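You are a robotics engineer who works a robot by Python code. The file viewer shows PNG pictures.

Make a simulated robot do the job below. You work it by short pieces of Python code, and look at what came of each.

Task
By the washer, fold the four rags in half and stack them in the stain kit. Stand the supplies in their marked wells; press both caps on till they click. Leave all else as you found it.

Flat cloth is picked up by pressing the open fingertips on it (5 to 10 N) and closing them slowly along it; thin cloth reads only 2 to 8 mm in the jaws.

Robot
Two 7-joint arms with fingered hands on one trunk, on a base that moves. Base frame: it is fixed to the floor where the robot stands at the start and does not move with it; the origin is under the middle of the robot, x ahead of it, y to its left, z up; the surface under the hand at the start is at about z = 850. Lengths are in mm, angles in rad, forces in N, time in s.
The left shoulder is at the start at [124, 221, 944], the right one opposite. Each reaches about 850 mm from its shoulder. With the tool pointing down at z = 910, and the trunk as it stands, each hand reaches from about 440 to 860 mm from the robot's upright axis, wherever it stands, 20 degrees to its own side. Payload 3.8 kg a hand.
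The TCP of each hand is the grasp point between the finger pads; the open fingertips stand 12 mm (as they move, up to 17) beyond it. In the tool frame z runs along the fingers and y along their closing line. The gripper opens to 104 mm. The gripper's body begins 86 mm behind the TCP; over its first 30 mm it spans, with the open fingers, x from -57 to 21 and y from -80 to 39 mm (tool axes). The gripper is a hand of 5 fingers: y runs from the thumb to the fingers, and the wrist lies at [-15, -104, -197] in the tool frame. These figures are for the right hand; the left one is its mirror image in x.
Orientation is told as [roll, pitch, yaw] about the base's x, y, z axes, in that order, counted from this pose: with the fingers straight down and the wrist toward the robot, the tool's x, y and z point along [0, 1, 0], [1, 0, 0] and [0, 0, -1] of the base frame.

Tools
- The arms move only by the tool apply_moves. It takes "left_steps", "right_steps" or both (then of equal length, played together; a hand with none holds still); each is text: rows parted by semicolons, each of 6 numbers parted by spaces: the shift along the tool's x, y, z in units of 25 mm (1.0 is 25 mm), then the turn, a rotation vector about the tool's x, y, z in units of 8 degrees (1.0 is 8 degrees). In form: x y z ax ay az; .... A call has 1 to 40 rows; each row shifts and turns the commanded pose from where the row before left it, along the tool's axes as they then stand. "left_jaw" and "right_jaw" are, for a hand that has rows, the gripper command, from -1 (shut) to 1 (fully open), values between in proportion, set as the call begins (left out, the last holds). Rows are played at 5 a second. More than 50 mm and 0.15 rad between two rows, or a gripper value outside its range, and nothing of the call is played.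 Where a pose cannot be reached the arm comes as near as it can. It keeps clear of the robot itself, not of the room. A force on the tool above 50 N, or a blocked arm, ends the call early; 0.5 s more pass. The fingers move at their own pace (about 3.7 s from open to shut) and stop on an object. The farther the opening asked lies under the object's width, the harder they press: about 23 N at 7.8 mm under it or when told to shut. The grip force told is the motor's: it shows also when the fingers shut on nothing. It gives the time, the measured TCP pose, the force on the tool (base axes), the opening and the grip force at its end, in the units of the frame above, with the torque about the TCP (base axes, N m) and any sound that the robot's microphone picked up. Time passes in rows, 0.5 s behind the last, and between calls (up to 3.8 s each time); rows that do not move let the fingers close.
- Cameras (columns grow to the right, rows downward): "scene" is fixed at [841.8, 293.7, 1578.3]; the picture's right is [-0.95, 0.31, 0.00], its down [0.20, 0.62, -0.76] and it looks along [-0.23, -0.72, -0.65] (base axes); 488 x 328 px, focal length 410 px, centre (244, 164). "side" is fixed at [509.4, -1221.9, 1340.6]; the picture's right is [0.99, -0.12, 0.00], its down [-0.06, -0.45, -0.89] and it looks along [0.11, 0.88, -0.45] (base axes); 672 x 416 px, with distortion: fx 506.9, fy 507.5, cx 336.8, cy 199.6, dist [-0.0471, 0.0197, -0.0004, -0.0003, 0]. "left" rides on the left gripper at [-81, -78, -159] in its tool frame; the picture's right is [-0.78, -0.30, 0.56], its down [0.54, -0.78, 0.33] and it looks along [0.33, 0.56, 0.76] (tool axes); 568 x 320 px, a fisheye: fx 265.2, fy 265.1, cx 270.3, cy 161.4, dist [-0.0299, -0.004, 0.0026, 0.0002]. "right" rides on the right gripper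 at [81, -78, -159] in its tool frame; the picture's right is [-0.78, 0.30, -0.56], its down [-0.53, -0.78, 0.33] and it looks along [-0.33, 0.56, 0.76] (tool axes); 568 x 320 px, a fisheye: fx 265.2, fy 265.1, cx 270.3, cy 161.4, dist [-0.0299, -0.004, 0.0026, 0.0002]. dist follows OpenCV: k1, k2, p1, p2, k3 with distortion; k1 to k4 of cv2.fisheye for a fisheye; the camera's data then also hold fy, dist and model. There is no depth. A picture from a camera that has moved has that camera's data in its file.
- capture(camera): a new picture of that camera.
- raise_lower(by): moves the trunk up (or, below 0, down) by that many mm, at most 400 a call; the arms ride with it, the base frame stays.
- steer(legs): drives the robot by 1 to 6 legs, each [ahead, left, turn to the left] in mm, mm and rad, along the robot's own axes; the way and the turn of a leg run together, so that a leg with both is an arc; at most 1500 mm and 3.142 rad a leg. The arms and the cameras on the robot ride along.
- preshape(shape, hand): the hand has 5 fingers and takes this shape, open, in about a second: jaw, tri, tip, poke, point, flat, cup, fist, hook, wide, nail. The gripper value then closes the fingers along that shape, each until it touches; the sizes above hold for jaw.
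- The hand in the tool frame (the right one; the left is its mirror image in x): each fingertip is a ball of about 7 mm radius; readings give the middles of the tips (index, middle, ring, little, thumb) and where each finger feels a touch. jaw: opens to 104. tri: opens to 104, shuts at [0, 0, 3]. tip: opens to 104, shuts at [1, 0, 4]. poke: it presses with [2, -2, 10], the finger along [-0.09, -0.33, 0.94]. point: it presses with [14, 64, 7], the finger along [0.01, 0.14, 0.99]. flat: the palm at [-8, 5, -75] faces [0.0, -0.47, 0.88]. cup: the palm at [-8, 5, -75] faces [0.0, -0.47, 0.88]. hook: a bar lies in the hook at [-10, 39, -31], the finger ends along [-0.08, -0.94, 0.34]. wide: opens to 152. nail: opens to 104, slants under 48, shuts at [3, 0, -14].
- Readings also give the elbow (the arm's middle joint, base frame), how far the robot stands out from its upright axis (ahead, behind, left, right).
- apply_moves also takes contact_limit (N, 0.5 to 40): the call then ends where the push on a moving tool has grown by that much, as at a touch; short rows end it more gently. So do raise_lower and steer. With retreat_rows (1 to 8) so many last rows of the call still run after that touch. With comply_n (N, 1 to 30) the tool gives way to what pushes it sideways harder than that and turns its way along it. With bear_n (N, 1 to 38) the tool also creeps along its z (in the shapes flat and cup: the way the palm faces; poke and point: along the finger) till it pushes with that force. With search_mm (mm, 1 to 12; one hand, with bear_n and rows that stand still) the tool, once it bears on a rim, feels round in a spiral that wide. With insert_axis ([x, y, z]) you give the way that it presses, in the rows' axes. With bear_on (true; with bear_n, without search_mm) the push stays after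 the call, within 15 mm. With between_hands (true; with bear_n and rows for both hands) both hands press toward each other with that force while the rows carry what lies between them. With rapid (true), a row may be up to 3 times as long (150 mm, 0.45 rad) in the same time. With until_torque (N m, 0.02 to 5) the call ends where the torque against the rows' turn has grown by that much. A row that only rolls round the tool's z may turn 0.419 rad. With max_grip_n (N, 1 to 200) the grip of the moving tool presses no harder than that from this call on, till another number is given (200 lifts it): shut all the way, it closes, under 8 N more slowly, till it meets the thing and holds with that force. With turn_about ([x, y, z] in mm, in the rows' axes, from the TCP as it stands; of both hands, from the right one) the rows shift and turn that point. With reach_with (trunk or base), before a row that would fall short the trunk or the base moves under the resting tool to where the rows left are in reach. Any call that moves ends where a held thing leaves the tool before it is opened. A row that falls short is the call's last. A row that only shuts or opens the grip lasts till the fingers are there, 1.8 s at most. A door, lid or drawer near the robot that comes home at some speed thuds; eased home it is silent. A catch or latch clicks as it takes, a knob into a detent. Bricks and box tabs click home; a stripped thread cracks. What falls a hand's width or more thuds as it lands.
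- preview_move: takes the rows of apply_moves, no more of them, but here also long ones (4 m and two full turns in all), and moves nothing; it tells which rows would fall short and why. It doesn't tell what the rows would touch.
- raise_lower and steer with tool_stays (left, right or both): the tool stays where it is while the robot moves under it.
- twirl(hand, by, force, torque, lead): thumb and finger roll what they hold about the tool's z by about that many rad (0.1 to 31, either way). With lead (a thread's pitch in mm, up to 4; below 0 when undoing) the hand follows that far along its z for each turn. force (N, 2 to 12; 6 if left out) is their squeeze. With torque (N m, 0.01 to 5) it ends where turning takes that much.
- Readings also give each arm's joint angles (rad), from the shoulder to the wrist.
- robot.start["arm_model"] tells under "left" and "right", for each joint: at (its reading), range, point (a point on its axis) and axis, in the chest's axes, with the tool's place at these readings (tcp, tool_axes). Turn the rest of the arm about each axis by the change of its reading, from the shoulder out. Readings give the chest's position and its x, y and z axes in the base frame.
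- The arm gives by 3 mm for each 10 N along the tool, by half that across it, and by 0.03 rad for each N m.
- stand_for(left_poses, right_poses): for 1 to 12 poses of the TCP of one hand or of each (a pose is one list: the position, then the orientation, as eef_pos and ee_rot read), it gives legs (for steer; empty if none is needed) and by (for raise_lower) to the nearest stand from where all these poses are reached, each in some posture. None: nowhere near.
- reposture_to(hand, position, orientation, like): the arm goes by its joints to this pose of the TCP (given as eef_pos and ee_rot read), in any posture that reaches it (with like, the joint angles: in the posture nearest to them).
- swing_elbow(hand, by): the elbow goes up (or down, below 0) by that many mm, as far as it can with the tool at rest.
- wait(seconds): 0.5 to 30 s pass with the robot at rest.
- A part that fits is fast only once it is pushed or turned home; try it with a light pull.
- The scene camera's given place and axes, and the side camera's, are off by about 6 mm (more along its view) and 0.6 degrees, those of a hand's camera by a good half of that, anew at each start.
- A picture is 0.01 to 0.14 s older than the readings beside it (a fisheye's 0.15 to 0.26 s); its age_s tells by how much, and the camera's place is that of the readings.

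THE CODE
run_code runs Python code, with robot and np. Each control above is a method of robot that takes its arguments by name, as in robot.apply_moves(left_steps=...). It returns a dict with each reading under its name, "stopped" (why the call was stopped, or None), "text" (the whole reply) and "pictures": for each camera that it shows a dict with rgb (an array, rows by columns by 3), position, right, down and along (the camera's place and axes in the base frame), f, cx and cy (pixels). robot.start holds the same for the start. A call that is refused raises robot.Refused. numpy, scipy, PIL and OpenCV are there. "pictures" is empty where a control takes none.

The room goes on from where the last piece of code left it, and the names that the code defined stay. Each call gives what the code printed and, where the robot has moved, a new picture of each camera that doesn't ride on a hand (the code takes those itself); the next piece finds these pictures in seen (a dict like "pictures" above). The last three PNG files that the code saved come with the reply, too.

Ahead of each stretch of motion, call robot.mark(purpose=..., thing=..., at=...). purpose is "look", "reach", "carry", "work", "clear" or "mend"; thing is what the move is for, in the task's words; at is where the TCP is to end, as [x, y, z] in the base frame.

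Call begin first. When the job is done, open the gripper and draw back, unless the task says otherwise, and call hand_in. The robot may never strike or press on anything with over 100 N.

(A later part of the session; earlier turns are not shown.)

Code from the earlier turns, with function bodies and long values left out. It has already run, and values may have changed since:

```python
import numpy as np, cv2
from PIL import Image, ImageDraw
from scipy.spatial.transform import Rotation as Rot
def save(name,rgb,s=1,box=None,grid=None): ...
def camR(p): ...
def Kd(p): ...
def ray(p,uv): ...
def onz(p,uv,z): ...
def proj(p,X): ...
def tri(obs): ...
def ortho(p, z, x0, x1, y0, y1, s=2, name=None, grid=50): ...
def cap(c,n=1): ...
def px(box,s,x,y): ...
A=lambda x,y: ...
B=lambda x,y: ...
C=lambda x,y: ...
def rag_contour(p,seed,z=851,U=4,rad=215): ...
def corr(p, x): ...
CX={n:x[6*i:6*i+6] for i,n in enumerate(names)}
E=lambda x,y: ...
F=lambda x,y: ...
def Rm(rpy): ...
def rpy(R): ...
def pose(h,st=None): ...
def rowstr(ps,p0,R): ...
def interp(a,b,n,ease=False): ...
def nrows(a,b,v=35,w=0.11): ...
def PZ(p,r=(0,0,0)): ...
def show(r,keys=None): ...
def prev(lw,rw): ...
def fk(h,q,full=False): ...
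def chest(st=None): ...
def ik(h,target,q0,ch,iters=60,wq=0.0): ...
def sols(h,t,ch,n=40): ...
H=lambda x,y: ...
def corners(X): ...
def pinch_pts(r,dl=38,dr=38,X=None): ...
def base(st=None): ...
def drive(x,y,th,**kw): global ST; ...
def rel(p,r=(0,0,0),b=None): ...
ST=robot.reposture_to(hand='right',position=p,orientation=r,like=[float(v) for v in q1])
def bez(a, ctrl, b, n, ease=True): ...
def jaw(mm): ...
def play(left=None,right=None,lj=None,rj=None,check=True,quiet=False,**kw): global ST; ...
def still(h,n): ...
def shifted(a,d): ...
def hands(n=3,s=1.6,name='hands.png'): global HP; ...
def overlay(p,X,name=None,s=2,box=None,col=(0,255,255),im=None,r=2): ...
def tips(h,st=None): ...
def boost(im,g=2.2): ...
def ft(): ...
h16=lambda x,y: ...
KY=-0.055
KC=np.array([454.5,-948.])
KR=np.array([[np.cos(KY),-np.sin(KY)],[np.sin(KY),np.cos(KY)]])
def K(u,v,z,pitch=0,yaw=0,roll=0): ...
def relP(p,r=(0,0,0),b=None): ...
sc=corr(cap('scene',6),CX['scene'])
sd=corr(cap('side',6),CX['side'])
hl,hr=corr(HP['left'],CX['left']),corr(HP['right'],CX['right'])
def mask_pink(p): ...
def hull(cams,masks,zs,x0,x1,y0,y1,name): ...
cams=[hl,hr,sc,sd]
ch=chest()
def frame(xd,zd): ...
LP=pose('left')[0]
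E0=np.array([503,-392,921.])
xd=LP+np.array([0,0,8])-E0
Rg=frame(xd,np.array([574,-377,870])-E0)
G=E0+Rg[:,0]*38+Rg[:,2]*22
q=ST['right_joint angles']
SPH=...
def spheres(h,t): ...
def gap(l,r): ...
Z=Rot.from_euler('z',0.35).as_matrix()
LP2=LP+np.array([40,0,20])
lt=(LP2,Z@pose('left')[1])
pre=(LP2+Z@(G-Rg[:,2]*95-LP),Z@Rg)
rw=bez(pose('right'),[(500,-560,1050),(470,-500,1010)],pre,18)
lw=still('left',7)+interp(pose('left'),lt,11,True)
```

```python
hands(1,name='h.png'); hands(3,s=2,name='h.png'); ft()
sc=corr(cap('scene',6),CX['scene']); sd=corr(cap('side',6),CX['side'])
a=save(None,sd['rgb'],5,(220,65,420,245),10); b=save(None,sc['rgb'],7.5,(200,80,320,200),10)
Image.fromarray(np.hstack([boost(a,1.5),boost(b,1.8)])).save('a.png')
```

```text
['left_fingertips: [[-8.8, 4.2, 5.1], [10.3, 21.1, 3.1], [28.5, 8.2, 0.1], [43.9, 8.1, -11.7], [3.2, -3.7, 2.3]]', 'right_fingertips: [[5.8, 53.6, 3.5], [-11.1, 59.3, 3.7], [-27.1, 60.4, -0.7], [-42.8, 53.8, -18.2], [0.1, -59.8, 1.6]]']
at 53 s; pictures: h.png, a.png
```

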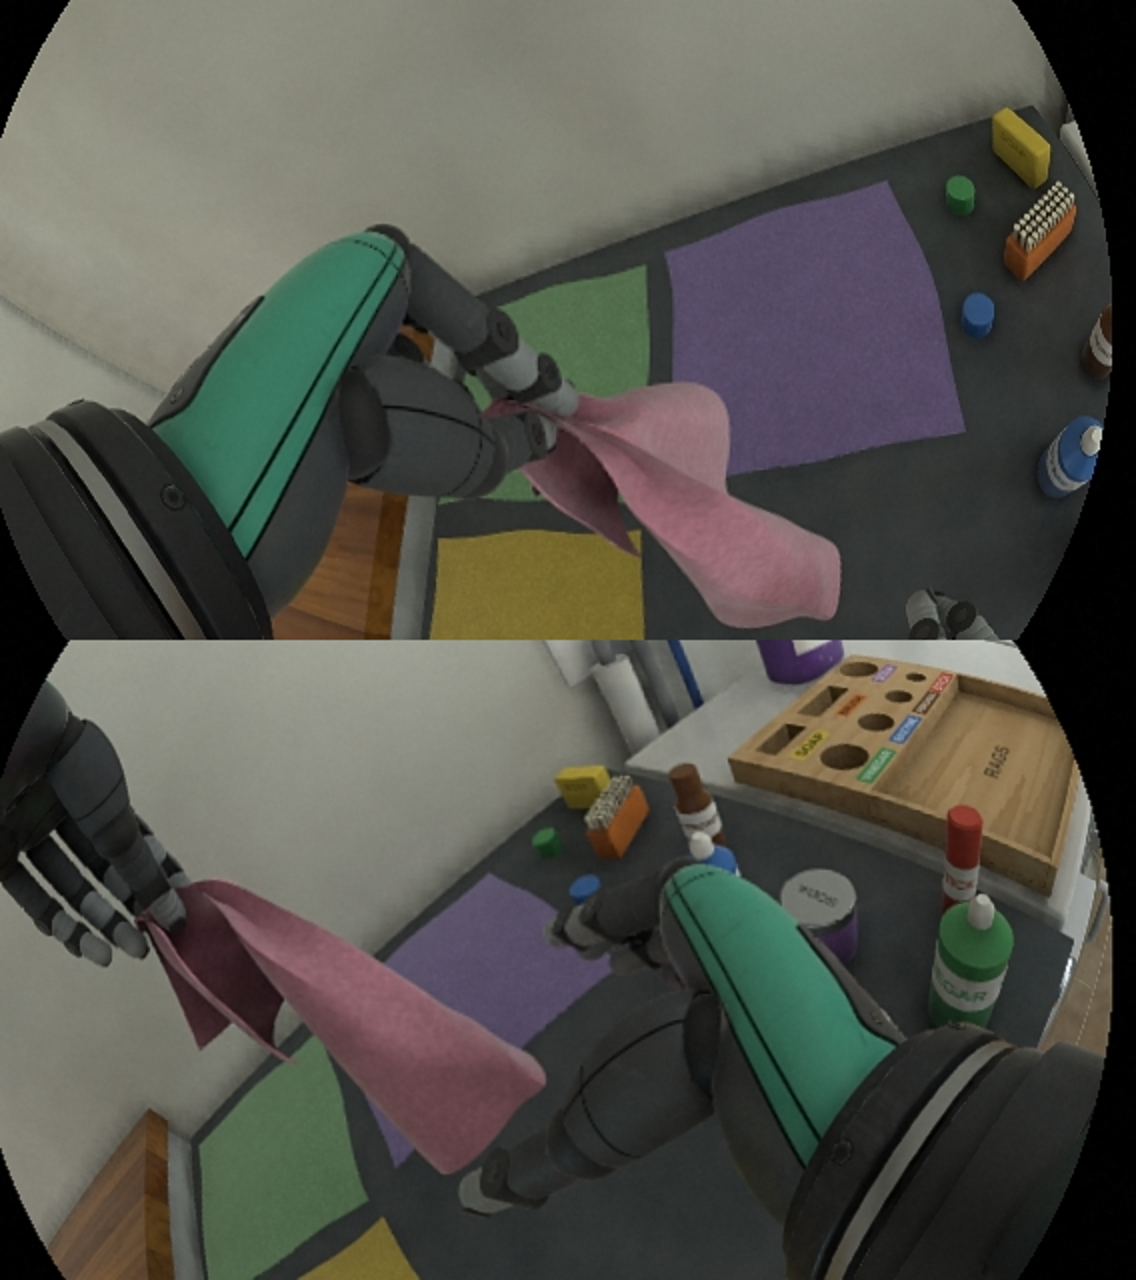

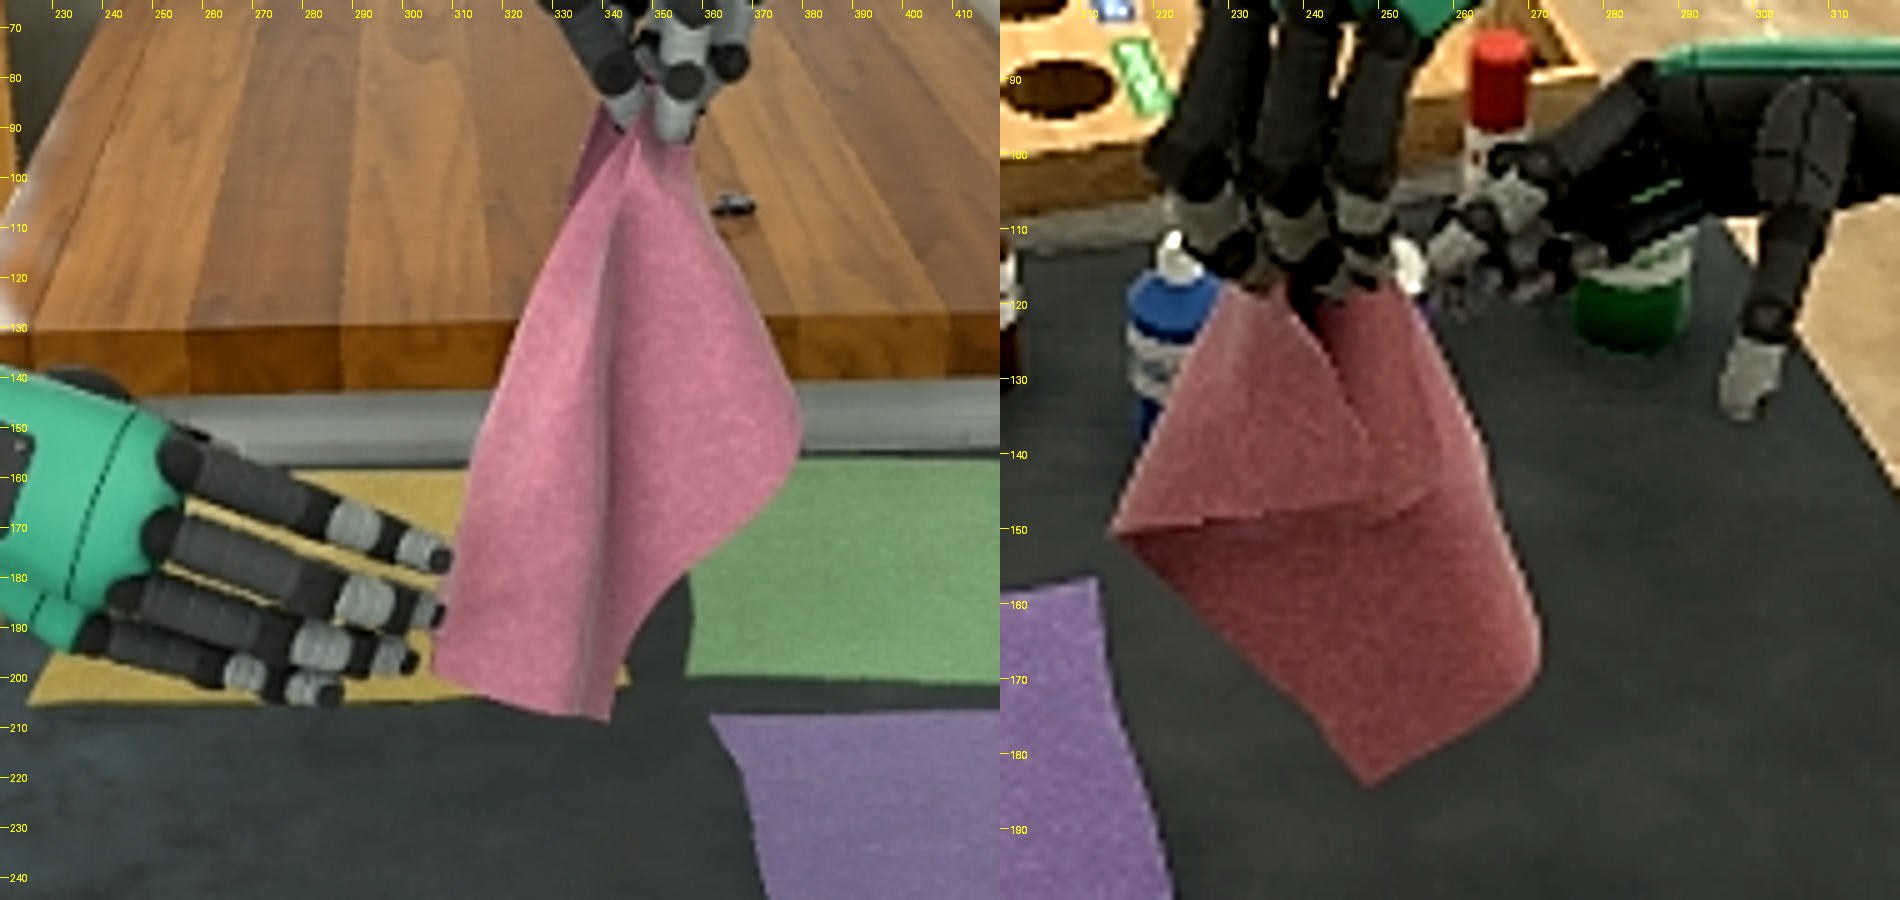

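```python
hl,hr=corr(HP['left'],CX['left']),corr(HP['right'],CX['right'])
pA=tri([(sd,(305.8,199)),(hl,(413,309)),(hr,(272,220))]); print('A',pA)
pB=tri([(sd,(341,209)),(sc,(248.6,184.3))]); print('B',pB)
pN=tri([(sc,(271,169)),(hl,(372,313)),(hr,(224,266))]); print('N',pN)
pF=tri([(sd,(334,207)),(hl,(418,274))]); print('F',pF)
TP,TR=pose('right')
for n,p in zip('ABNF',(pA,pB,pN,pF)): print(n,(TR.T@(p[0]-TP)).round(),'dist from left',np.linalg.norm(p[0]-pose('left')[0]).round())
print('left tcp in tool',TR.T@(pose('left')[0]-TP))
# hull slices in the right tool's frame
cams=[hl,hr,sc,sd]; masks=[mask_pink(p) for p in cams]
a=cv2.GaussianBlur(sc['rgb'].astype(np.float32),(0,0),0.5); masks[2]=(a[...,0]-a[...,1]>0.15*a[...,0])
ims=[]
for xx in (-40,-30,-20,-10,0,15):
    zs=np.arange(200,40,-0.4); ys=np.arange(-70,70,0.4); Y,Zz=np.meshgrid(ys,zs); Pp=TP+np.c_[np.full(Y.size,xx),Y.ravel(),Zz.ravel()]@TR.T
    cnt=np.zeros(Y.size)
    for p,m in zip(cams,masks):
        u=np.round(proj(p,Pp)).astype(int); u[:,0]=np.clip(u[:,0],0,m.shape[1]-1); u[:,1]=np.clip(u[:,1],0,m.shape[0]-1); cnt+=m[u[:,1],u[:,0]]
    im=Image.fromarray(np.where(cnt==4,255,cnt*25).reshape(Y.shape).astype(np.uint8)).convert('RGB'); d=ImageDraw.Draw(im); d.text((150,5),'x=%d'%xx,fill=(0,255,0))
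    for z in range(60,200,20):
        d.text((0,(200-z)*2.5-5),str(z),fill=(255,255,0))
        for y in range(-60,70,20): d.ellipse([(y+70)*2.5-1,(200-z)*2.5-1,(y+70)*2.5+1,(200-z)*2.5+1],fill=(255,0,0)); d.text(((y+70)*2.5-8,385),str(y),fill=(255,255,0))
    ims.append(np.array(im))
Image.fromarray(np.vstack([np.hstack(ims[:3]),np.hstack(ims[3:])])).save('a.png')
```

```text
A (array([ 552.48, -443.42,  947.08]), [array([-0. , -0.4]), array([ 1.7, -0.6]), array([-0.9,  1.5])])
B (array([ 617.45, -383.19,  891.73]), [array([-2.2, -0.4]), array([-1.8,  0.3])])
N (array([ 558.67, -379.32,  932.88]), [array([-0.1, -1.4]), array([-6.9, -2. ]), array([ 7.7, -0.4])])
F (array([ 597.13, -449.48,  930.77]), [array([-1.9,  0.2]), array([-0.1, -2.7])])
A [-39.  18.  57.] dist from left 204.0
B [-49.   2. 160.] dist from left 229.0
N [-34. -33.  99.] dist from left 202.0
F [-38.  47.  96.] dist from left 208.0
left tcp in tool [163.83   0.19  76.41]
at 53 s; pictures: a.png
```

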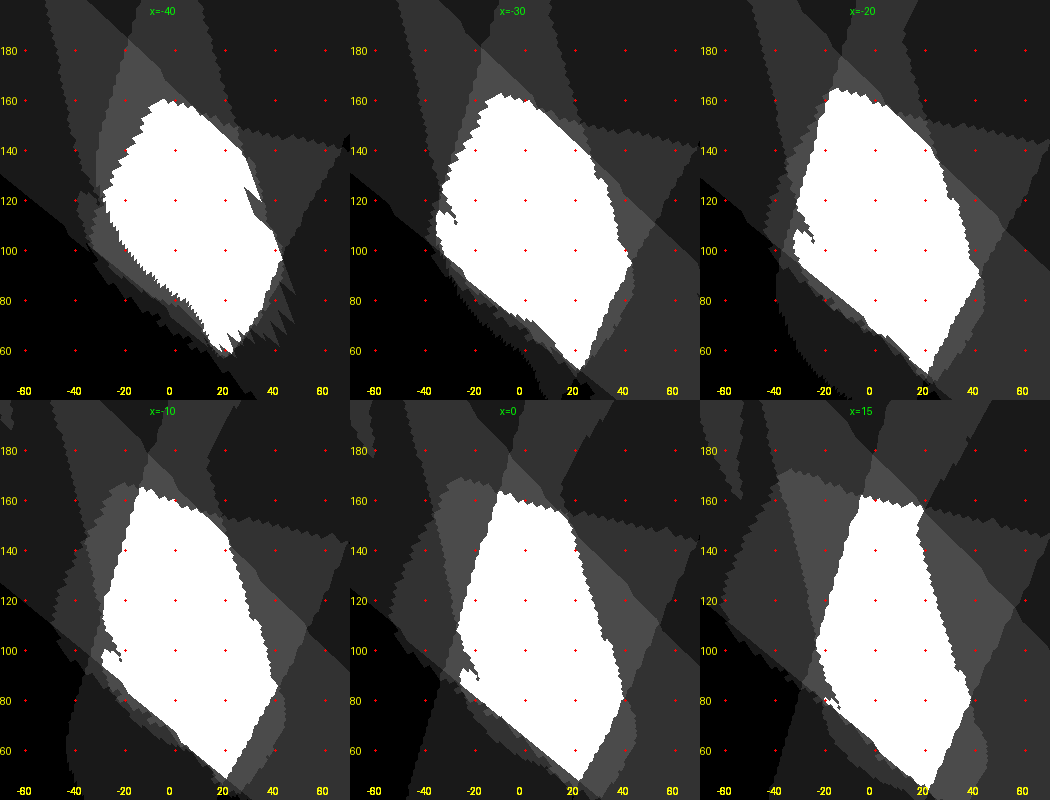

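```python
g=(TP+TR@np.array([-2,14,75.]),TR@Rot.from_rotvec([0.12,0,0]).as_matrix())
robot.mark(purpose='mend',thing='pink rag',at=[float(v) for v in g[0]])
play(None,bez(pose('right'),[TP+TR@np.array([-2,18,30.])],g,7),None,jaw(76))
play(None,still('right',14),None,-1,check=False); ft()
hands(2,s=2,name='h.png')
sc=corr(cap('scene',4),CX['scene']); sd=corr(cap('side',4),CX['side'])
a=save(None,sd['rgb'],5,(220,65,420,245),10); b=save(None,sc['rgb'],7.5,(200,80,320,200),10)
Image.fromarray(np.hstack([boost(a,1.5),boost(b,1.8)])).save('a.png')
```

```text
t 55.5 stopped: None
right [578.2, -423.3, 972.2] [1.108, 0.056, -0.902] F [-0.7, -0.8, 0.4] T [0.03, 0.0, 0.13] w 76.2 g 0.0 q [1.279, 0.548, -1.339, 2.012, 0.075, -1.419, 2.67] el [266.8, -768.0, 1015.9]
{"right joints allow a turn about the tool's z of": [1.745, -3.84], 'trunk travel left (down, up)': [-206.0, 250.0], 'robot x, y, heading': [-9.6, -403.7, -0.068], 'stands out': [690.0, 320.0, 370.0, 410.0], 'chest position': [10.4, -401.8, 1132.3]}
t 61.5 stopped: None
right [578.2, -423.3, 972.3] [1.108, 0.056, -0.902] F [-0.7, -0.6, 0.4] T [0.03, 0.01, 0.12] w 0.0 g 23.1 q [1.279, 0.55, -1.339, 2.014, 0.075, -1.421, 2.67] el [266.8, -768.0, 1015.9]
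{'left_mean force': [-0.08, 0.02, -0.05], 'right_mean force': [-0.75, -0.72, 0.36], "right joints allow a turn about the tool's z of": [1.745, -3.84], 'trunk travel left (down, up)': [-206.0, 250.0], 'robot x, y, heading': [-9.6, -403.7, -0.068], 'stands out': [690.0, 320.0, 370.0, 410.0], 'chest position': [10.5, -401.7, 1132.3]}
['left_fingertips: [[-8.8, 4.2, 5.1], [10.3, 21.1, 3.1], [28.5, 8.2, 0.1], [43.9, 8.1, -11.7], [3.2, -3.7, 2.3]]', 'right_fingertips: [[5.4, 1.8, 4.2], [-12.7, 4.1, 5.8], [-26.8, -0.7, 1.1], [-43.0, 1.6, -12.3], [-0.1, -12.0, 5.7]]']
at 63 s; pictures: scene, side, h.png, a.png
```

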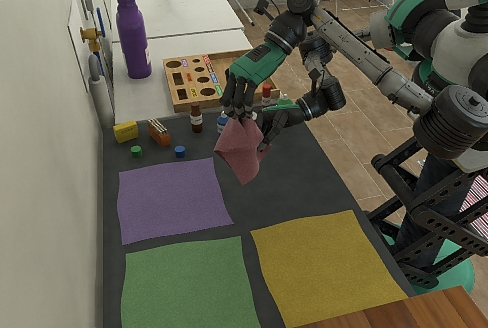

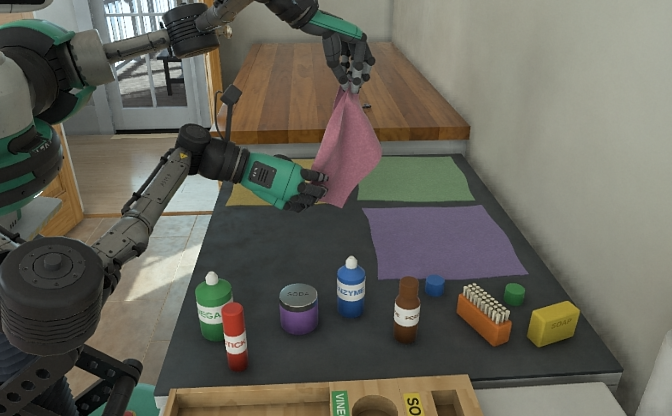

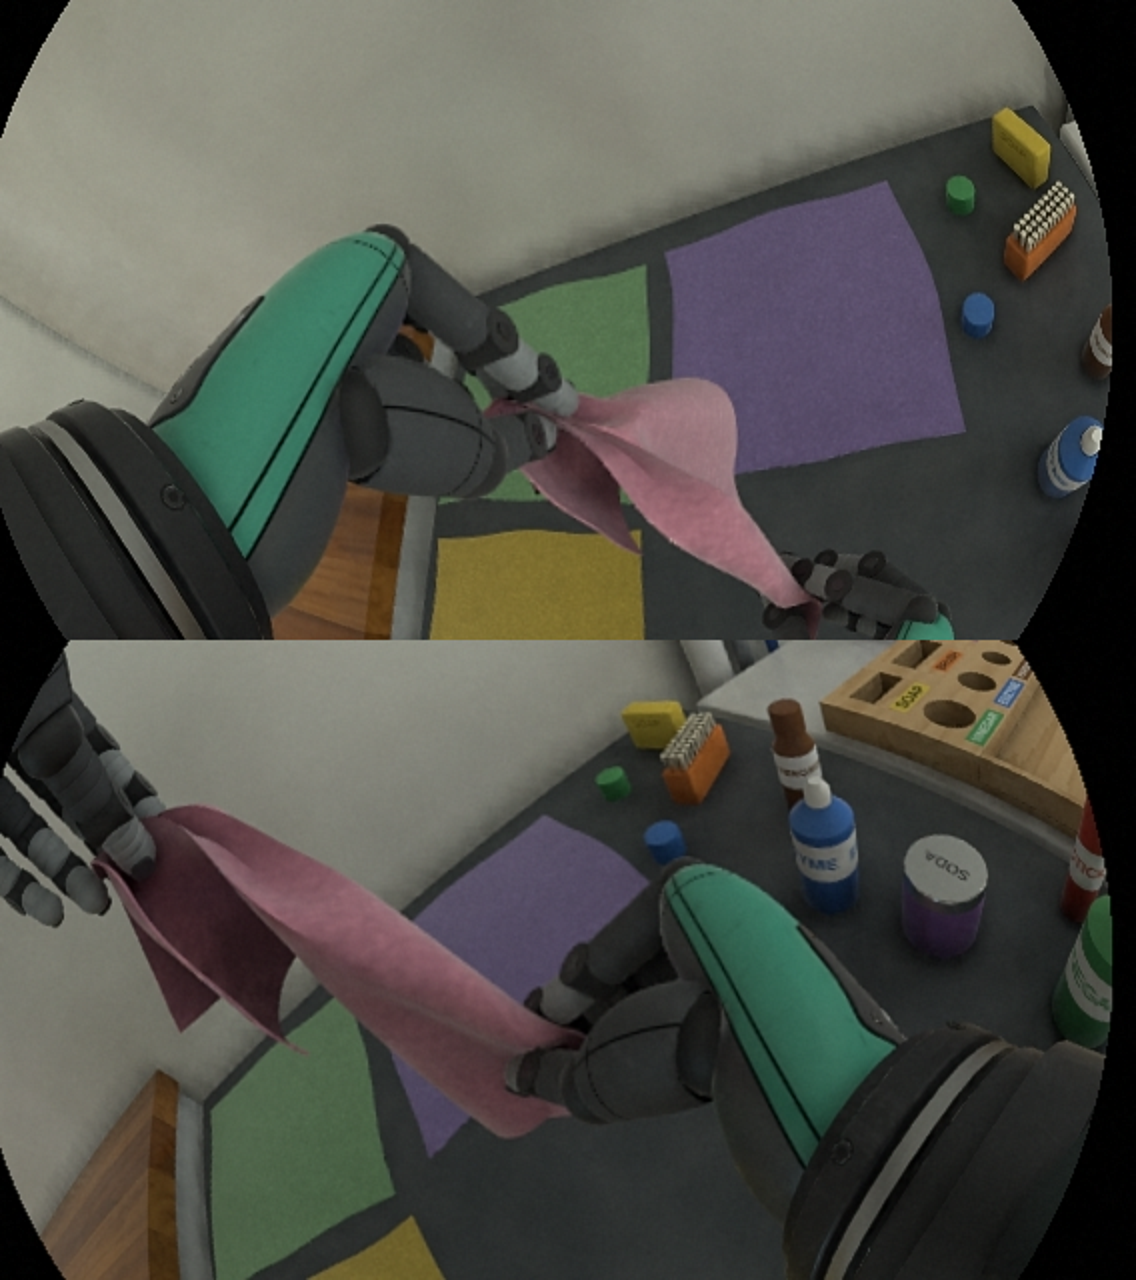

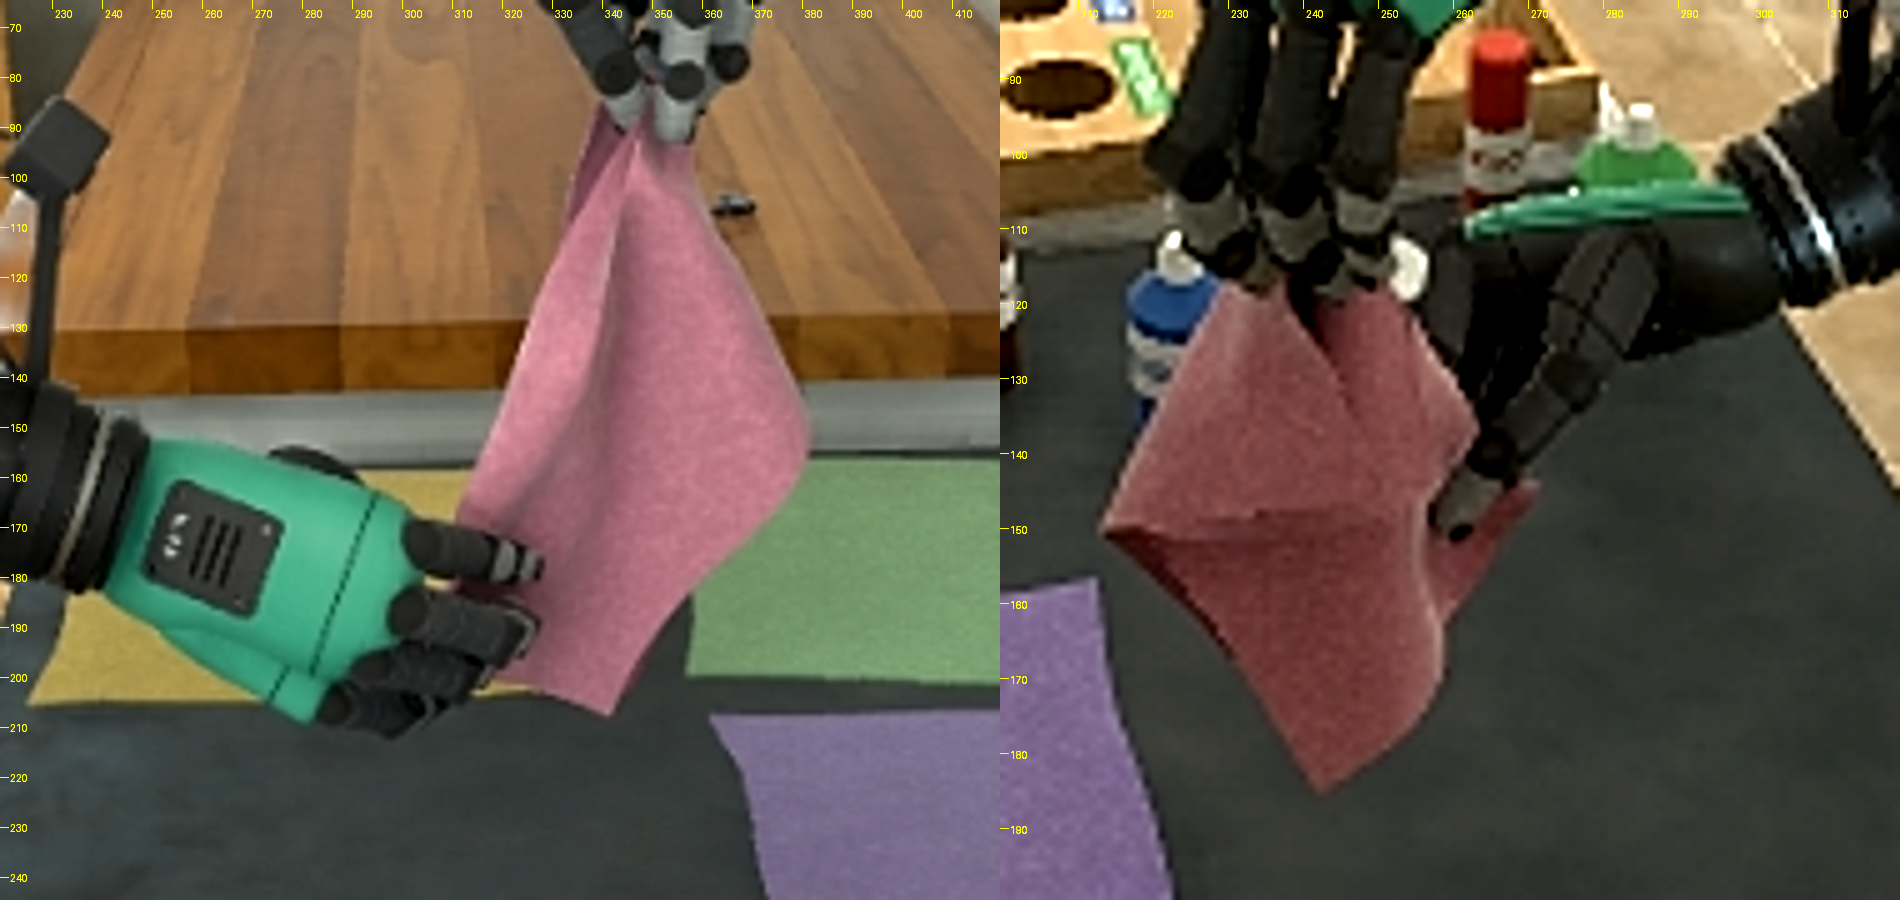

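```python
a,b=pose('left'),pose('right'); span=166
gl=relP((605,span/2-5,1112),(0,-0.15,-0.22)); gr=relP((605,-span/2-5,1112),(0,-0.15,0.22))
n=18; lw=interp(a,gl,n,True); rr=interp(b,gr,n,True)
d0=(b[0]-a[0]); d1=gr[0]-gl[0]; ax=np.cross(d0,d1); ang=np.arctan2(np.linalg.norm(ax),d0@d1); ax/=np.linalg.norm(ax)
rw=[]
for i in range(n):
    t=(i+1)/n; t=0.5*t+0.5*(3*t*t-2*t**3)
    d=Rot.from_rotvec(ax*ang*t).apply(d0); d*=(span-4*np.sin(np.pi*t))/np.linalg.norm(d)
    rw.append((lw[i][0]+d,rr[i][1]))
print([gap(l,r)[0] for l,r in zip(lw,rw)])
robot.mark(purpose='mend',thing='pink rag',at=[float(v) for v in gr[0]])
play(lw,rw); ft()
hands(1,name='h.png'); hands(2,name='h.png')
sc=corr(cap('scene',4),CX['scene']); sd=corr(cap('side',4),CX['side'])
a=save(None,sd['rgb'],5,(240,45,420,225),10); b=save(None,sc['rgb'],6.43,(190,50,310,190),10)
Image.fromarray(np.hstack([boost(a,1.5),boost(b,1.8)])).save('a.png')
```

```text
[101, 99, 96, 93, 89, 80, 68, 56, 45, 35, 26, 18, 12, 8, 5, 4, 4, 4]
t 67.5 stopped: None
left [599.8, -368.2, 1112.6] [-0.002, -0.154, -0.279] F [0.1, -1.7, 0.4] T [-0.02, 0.05, 0.02] w 0.6 g 23.0 q [1.813, 0.607, -1.192, 1.658, 1.093, -1.426, 0.787] el [325.9, -56.0, 1157.1]
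right [587.2, -531.5, 1112.6] [0.0, -0.152, 0.152] F [-0.1, 1.7, 0.0] T [0.01, 0.0, 0.0] w 0.0 g 23.3 q [1.908, 0.693, -1.311, 1.686, 1.185, -1.353, 0.787] el [262.1, -804.1, 1174.9]
{"left joints allow a turn about the tool's z of": [1.92, -1.92], "right joints allow a turn about the tool's z of": [2.094, -1.92], 'trunk travel left (down, up)': [-206.0, 250.0], 'robot x, y, heading': [-9.6, -403.7, -0.068], 'stands out': [660.0, 320.0, 440.0, 460.0], 'chest position': [10.5, -401.6, 1132.4]}
['left_fingertips: [[-8.8, 4.2, 5.1], [10.3, 21.1, 3.1], [28.4, 6.6, -0.1], [42.2, 7.2, -11.7], [3.2, -3.7, 2.3]]', 'right_fingertips: [[5.4, 1.8, 4.2], [-12.3, 4.6, 4.5], [-26.8, -0.7, 1.1], [-43.0, 1.6, -12.3], [0.0, -10.2, 4.2]]']
at 68 s; pictures: scene, side, h.png, a.png
```

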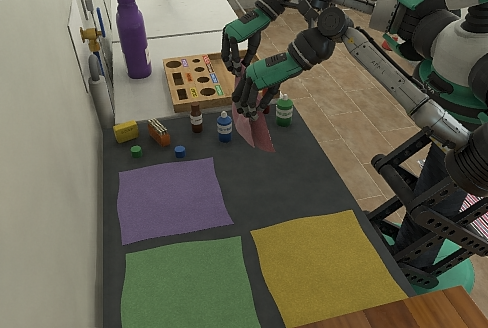

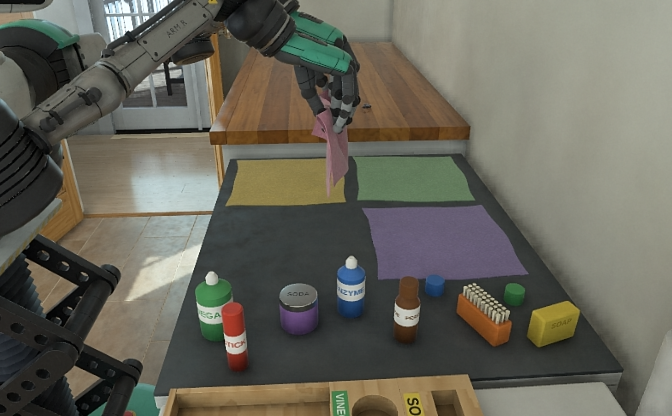

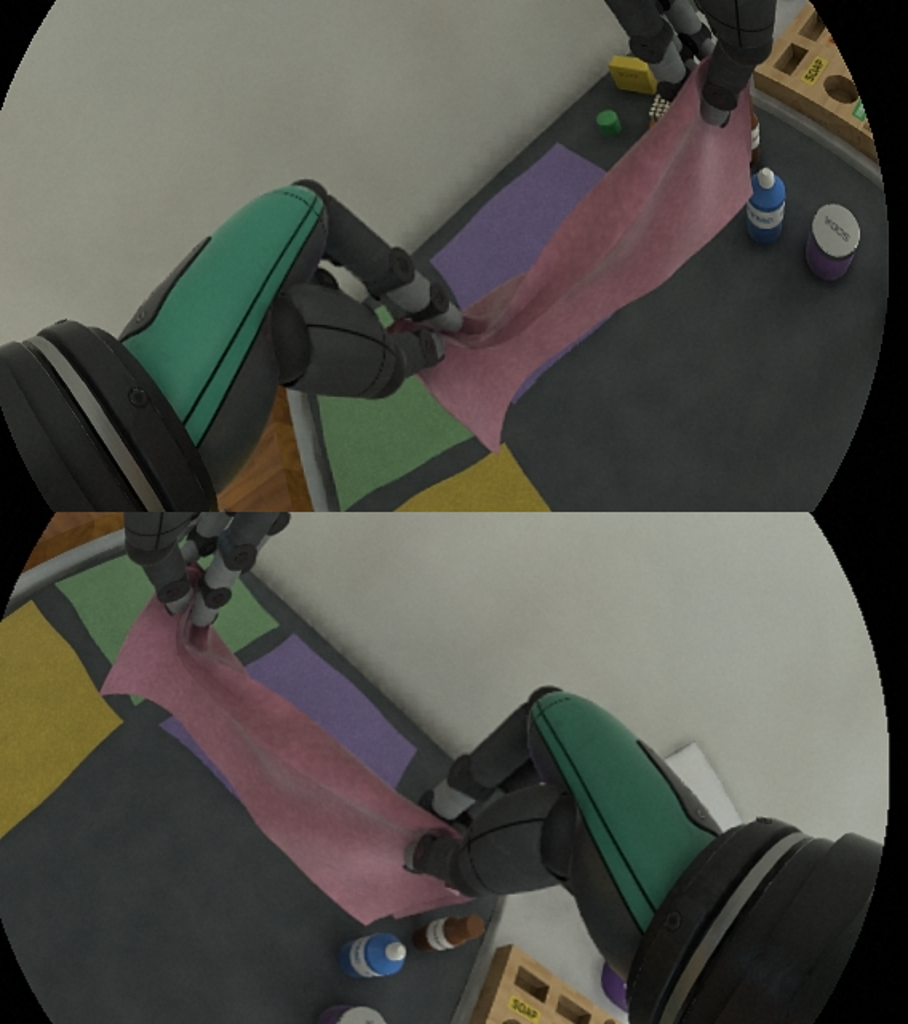

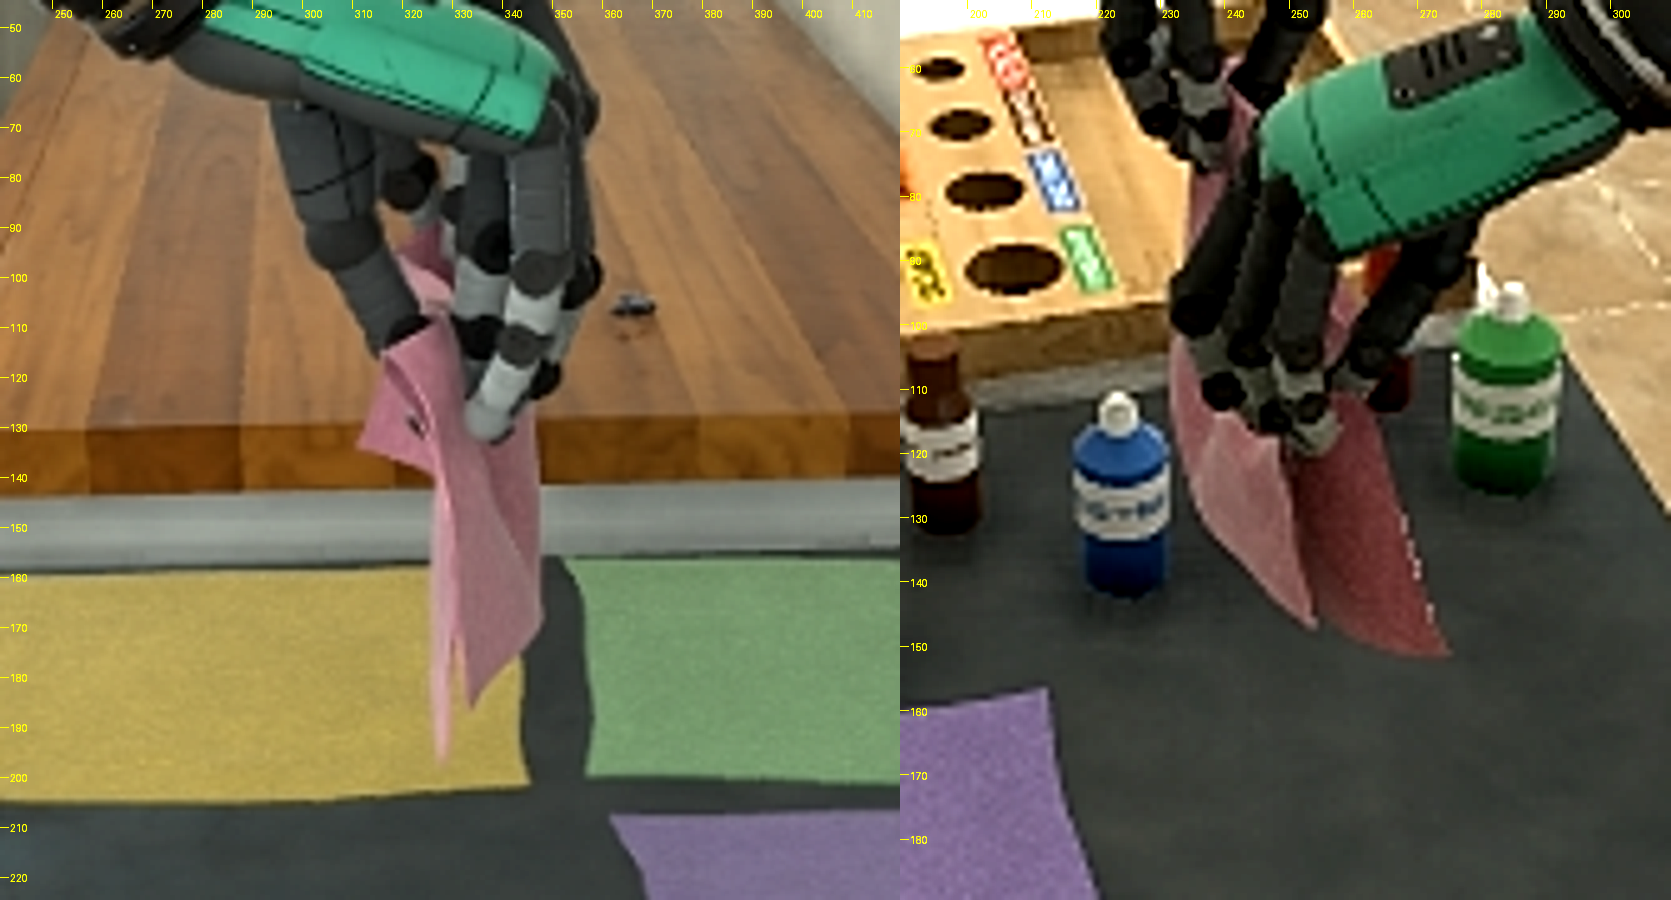

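```python
robot.mark(purpose='carry',thing='pink rag',at=[float(v) for v in K(-45,-88,890)[0]])
a,b=pose('left'),pose('right'); u=(a[0]-b[0])/np.linalg.norm(a[0]-b[0])
play([shifted(a,-u*2)],[shifted(b,u*2)],check=False)
drive(-105,-917,KY); show(ST); ft()
hands(1,name='h.png'); hands(3,name='h.png')
```

```text
t 69.1 stopped: None
left [599.6, -369.9, 1113.0] [-0.002, -0.154, -0.277] F [0.0, -0.7, 0.1] T [-0.02, 0.02, 0.0] w 0.3 g 23.1 q [1.815, 0.604, -1.192, 1.656, 1.091, -1.429, 0.789] el [326.8, -57.0, 1156.8]
right [587.3, -530.7, 1112.6] [0.0, -0.152, 0.15] F [0.0, 0.6, 0.1] T [0.02, 0.03, 0.02] w 0.0 g 23.4 q [1.908, 0.689, -1.311, 1.686, 1.182, -1.353, 0.791] el [262.9, -804.0, 1175.0]
{"left joints allow a turn about the tool's z of": [1.92, -1.92], "right joints allow a turn about the tool's z of": [2.094, -1.92], 'trunk travel left (down, up)': [-206.0, 250.0], 'robot x, y, heading': [-9.6, -403.7, -0.068], 'stands out': [660.0, 320.0, 440.0, 460.0], 'chest position': [10.4, -401.7, 1132.5]}
t 73.0 stopped: None
left [504.5, -878.3, 1112.3] [0.0, -0.154, -0.277] F [0.1, -0.8, 0.4] T [0.0, 0.04, 0.01] w 0.3 g 23.3 q [1.813, 0.606, -1.192, 1.656, 1.094, -1.424, 0.78] el [229.1, -567.0, 1157.1]
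right [494.0, -1039.0, 1112.2] [0.0, -0.152, 0.159] F [0.1, 0.8, 0.1] T [0.0, 0.03, 0.0] w 0.0 g 22.6 q [1.908, 0.689, -1.312, 1.684, 1.182, -1.353, 0.791] el [171.9, -1313.9, 1174.9]
{'trunk travel left (down, up)': [-206.0, 250.0], 'robot x, y, heading': [-102.1, -916.3, -0.054], 'stands out': [660.0, 340.0, 440.0, 460.0], 'chest position': [-84.0, -915.3, 1132.4]}
['left_fingertips: [[-8.8, 4.2, 5.1], [10.3, 21.1, 3.1], [28.8, 6.2, 0.2], [42.2, 7.2, -11.7], [3.2, -3.7, 2.3]]', 'right_fingertips: [[5.4, 1.8, 4.2], [-12.3, 4.6, 4.5], [-26.8, -0.7, 1.1], [-43.0, 1.6, -12.3], [0.0, -10.2, 4.2]]']
at 73 s; pictures: scene, side, h.png
```

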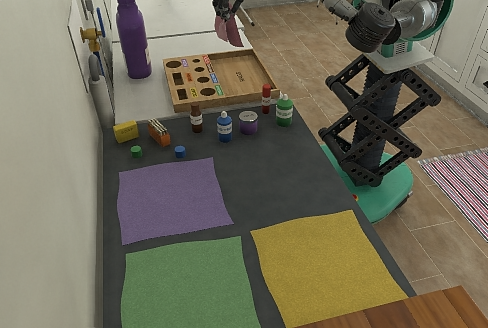

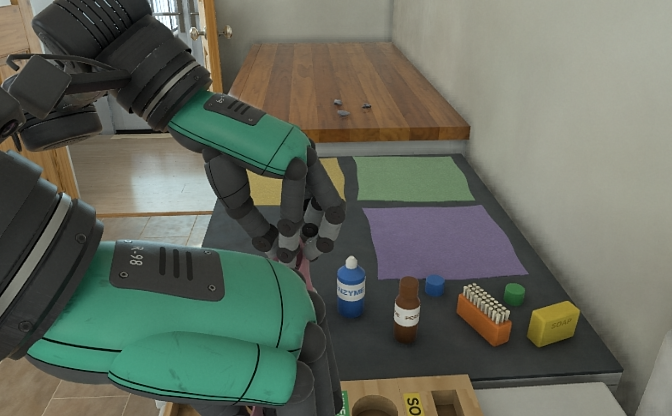

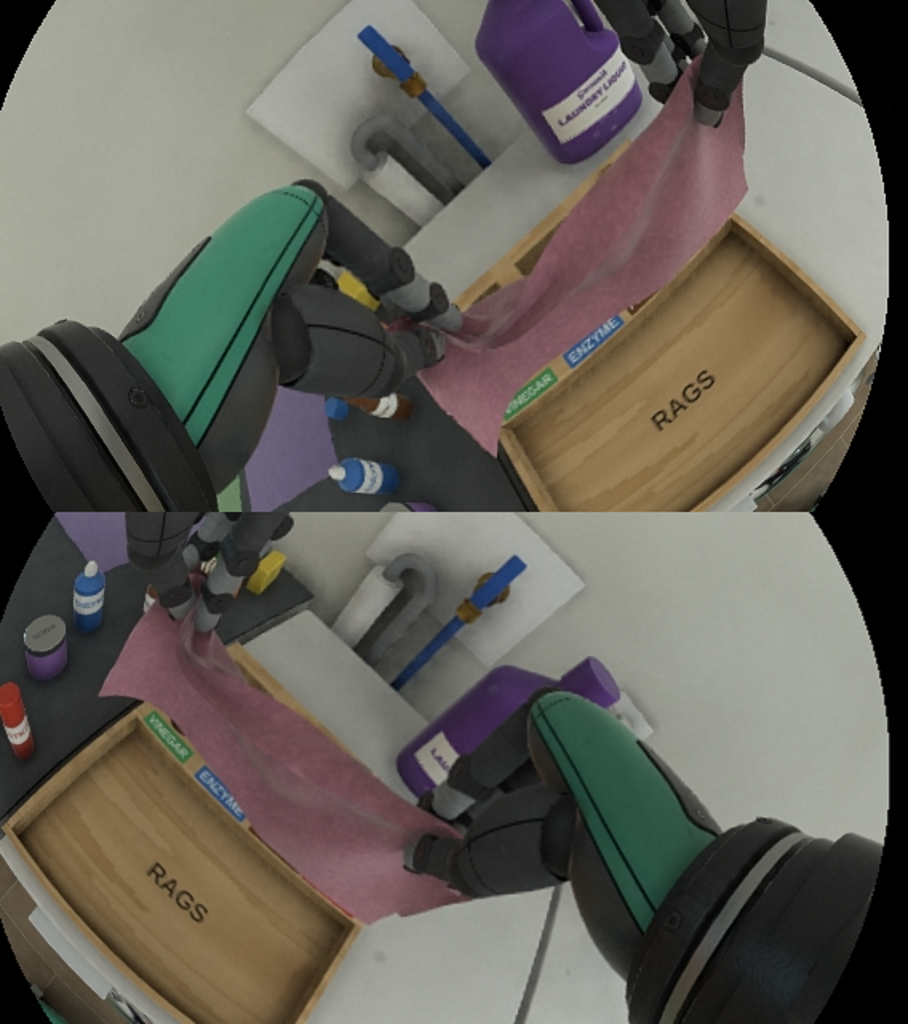

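```python
hl,hr=corr(HP['left'],CX['left']),corr(HP['right'],CX['right'])
def toK(p): p=np.array(p,float); return np.r_[KR.T@(p[:2]-KC),p[2:]]
for n,a,b in [('NL',(496,455),(100,697)),('NR',(748,187),(365,923))]:
    X,e=tri([(hl,h16(*a)),(hr,h16(*b))]); print(n,toK(X),e)
print(toK(pose('left')[0]),toK(pose('right')[0]))
bay=np.array([K(u,v,884.5)[0] for u,v in [(-85.5,151),(85.5,151),(85.5,-151),(-85.5,-151)]])
Image.fromarray(np.vstack([np.array(overlay(p,bay,r=4)) for p in (hl,hr)])).save('a.png')
```

```text
NL [  12.09  103.72 1037.51] [array([0.5, 0.9]), array([ 0.8, -0.6])]
NR [  21.02 -102.98 1050.94] [array([0.8, 0.9]), array([ 0.8, -0.8])]
[  46.09   72.34 1112.3 ] [  44.44  -88.69 1112.2 ]
at 73 s; pictures: a.png
```

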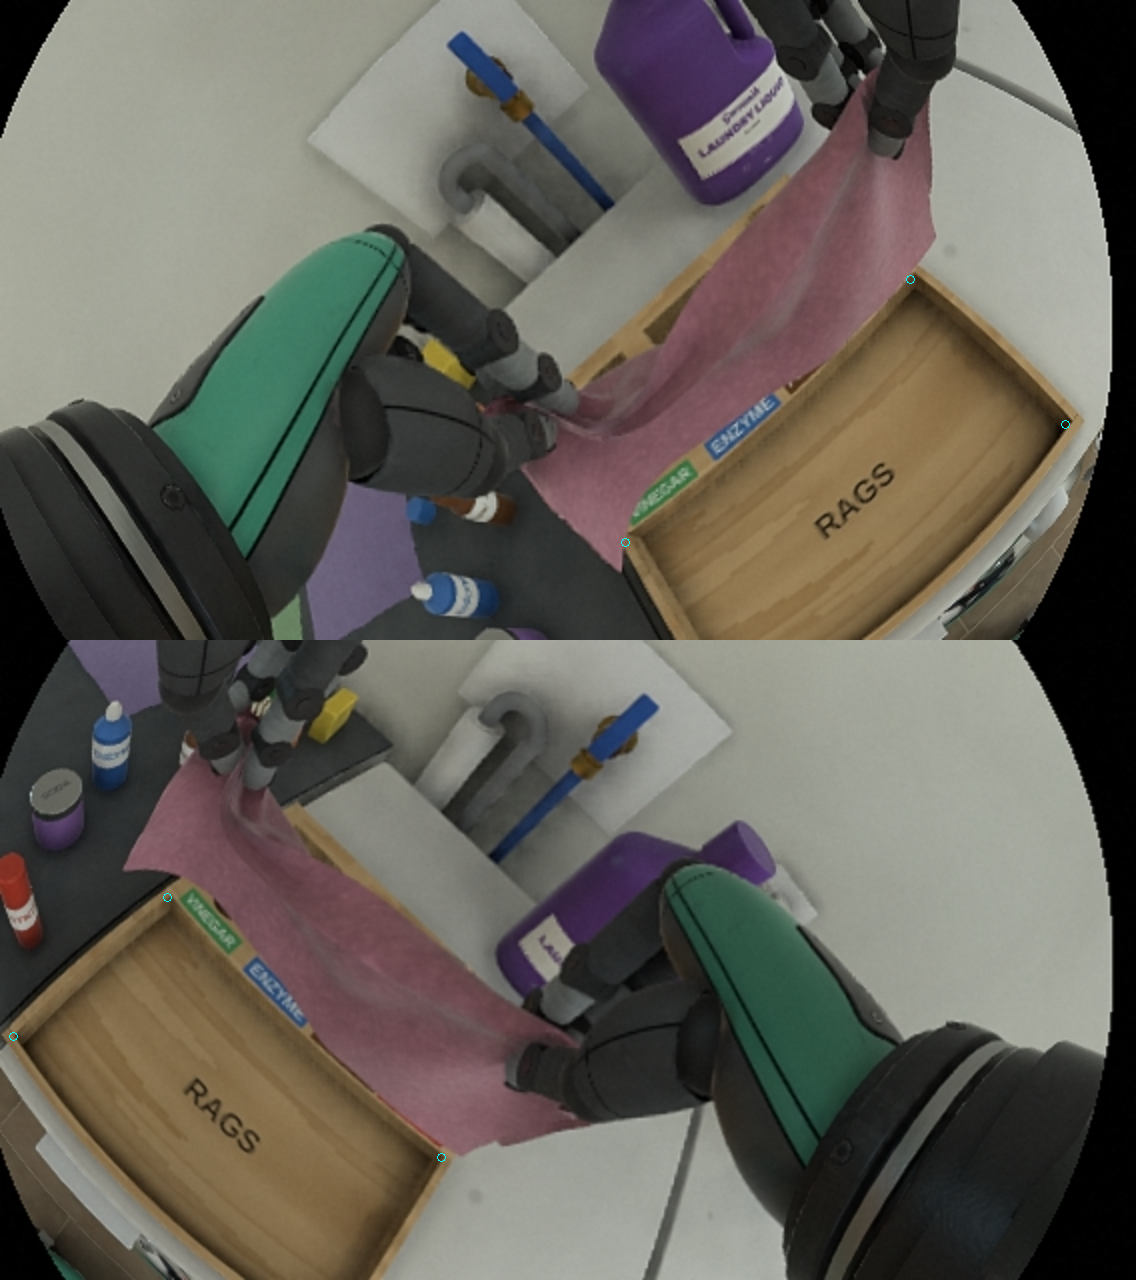

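```python
def lay_paths(vl,vr,hang,floor,uend,zend,n1=7,n2=16):
    out=[]
    for h,v,yw_ in (('left',vl,-0.22),('right',vr,0.22)):
        top=max(884.5,floor)
        s=K(128,v,top+hang+2,-0.15,yw_); e=K(uend,v,zend,-0.3,yw_)
        w=bez(pose(h),[K(150,v,top+hang+45)[0],K(150,v,top+hang+8)[0]],s,n1,ease=False)
        w+=bez(s,[K(55,v,top+hang-22)[0],K(uend+35,v,zend+10)[0]],e,n2,ease=False)
        out.append(w)
    return out
lw,rw=lay_paths(75,-86,100,861,-38,882)
for w in lw[::2]: print(toK(w[0]).round(),end=' ')
play(lw,rw); ft()
hands(1,name='h.png'); hands(3,name='h.png')
save('a.png',cap('scene',5)['rgb'],8,(160,20,310,115))
```

```text
[  65.   73. 1097.] [ 100.   74. 1064.] [ 131.   75. 1027.] [128.  75. 986.] [105.  75. 977.] [ 83.  75. 966.] [ 63.  75. 953.] [ 43.  75. 938.] [ 23.  75. 923.] [  4.  75. 908.] [-16.  75. 893.] [-38.  75. 882.] t 78.5 stopped: None
left [420.9, -869.7, 882.8] [-0.002, -0.302, -0.276] F [0.4, -0.2, 0.5] T [-0.03, 0.1, -0.04] w 0.3 g 22.7 q [1.328, 0.887, -1.428, 2.192, 0.38, -1.169, 1.255] el [171.1, -499.2, 1048.1]
right [411.2, -1031.1, 882.6] [0.005, -0.298, 0.166] F [0.3, 0.8, 0.1] T [-0.02, 0.07, -0.01] w 0.0 g 23.1 q [1.449, 0.953, -1.552, 2.21, 0.408, -1.101, 1.307] el [116.0, -1368.1, 1072.2]
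{"left joints allow a turn about the tool's z of": [4.014, -1.92], "right joints allow a turn about the tool's z of": [1.92, -0.873], 'trunk travel left (down, up)': [-206.0, 250.0], 'robot x, y, heading': [-102.1, -916.1, -0.054], 'stands out': [570.0, 340.0, 490.0, 500.0], 'chest position': [-84.2, -914.6, 1132.3]}
['left_fingertips: [[-8.8, 4.2, 5.1], [10.3, 21.1, 3.1], [28.8, 6.2, 0.2], [42.2, 7.2, -11.7], [3.2, -3.7, 2.3]]', 'right_fingertips: [[5.4, 1.8, 4.2], [-12.3, 4.6, 4.5], [-26.8, -0.7, 1.1], [-43.0, 1.6, -12.3], [0.0, -10.2, 4.2]]']
at 78 s; pictures: scene, side, h.png, a.png
```

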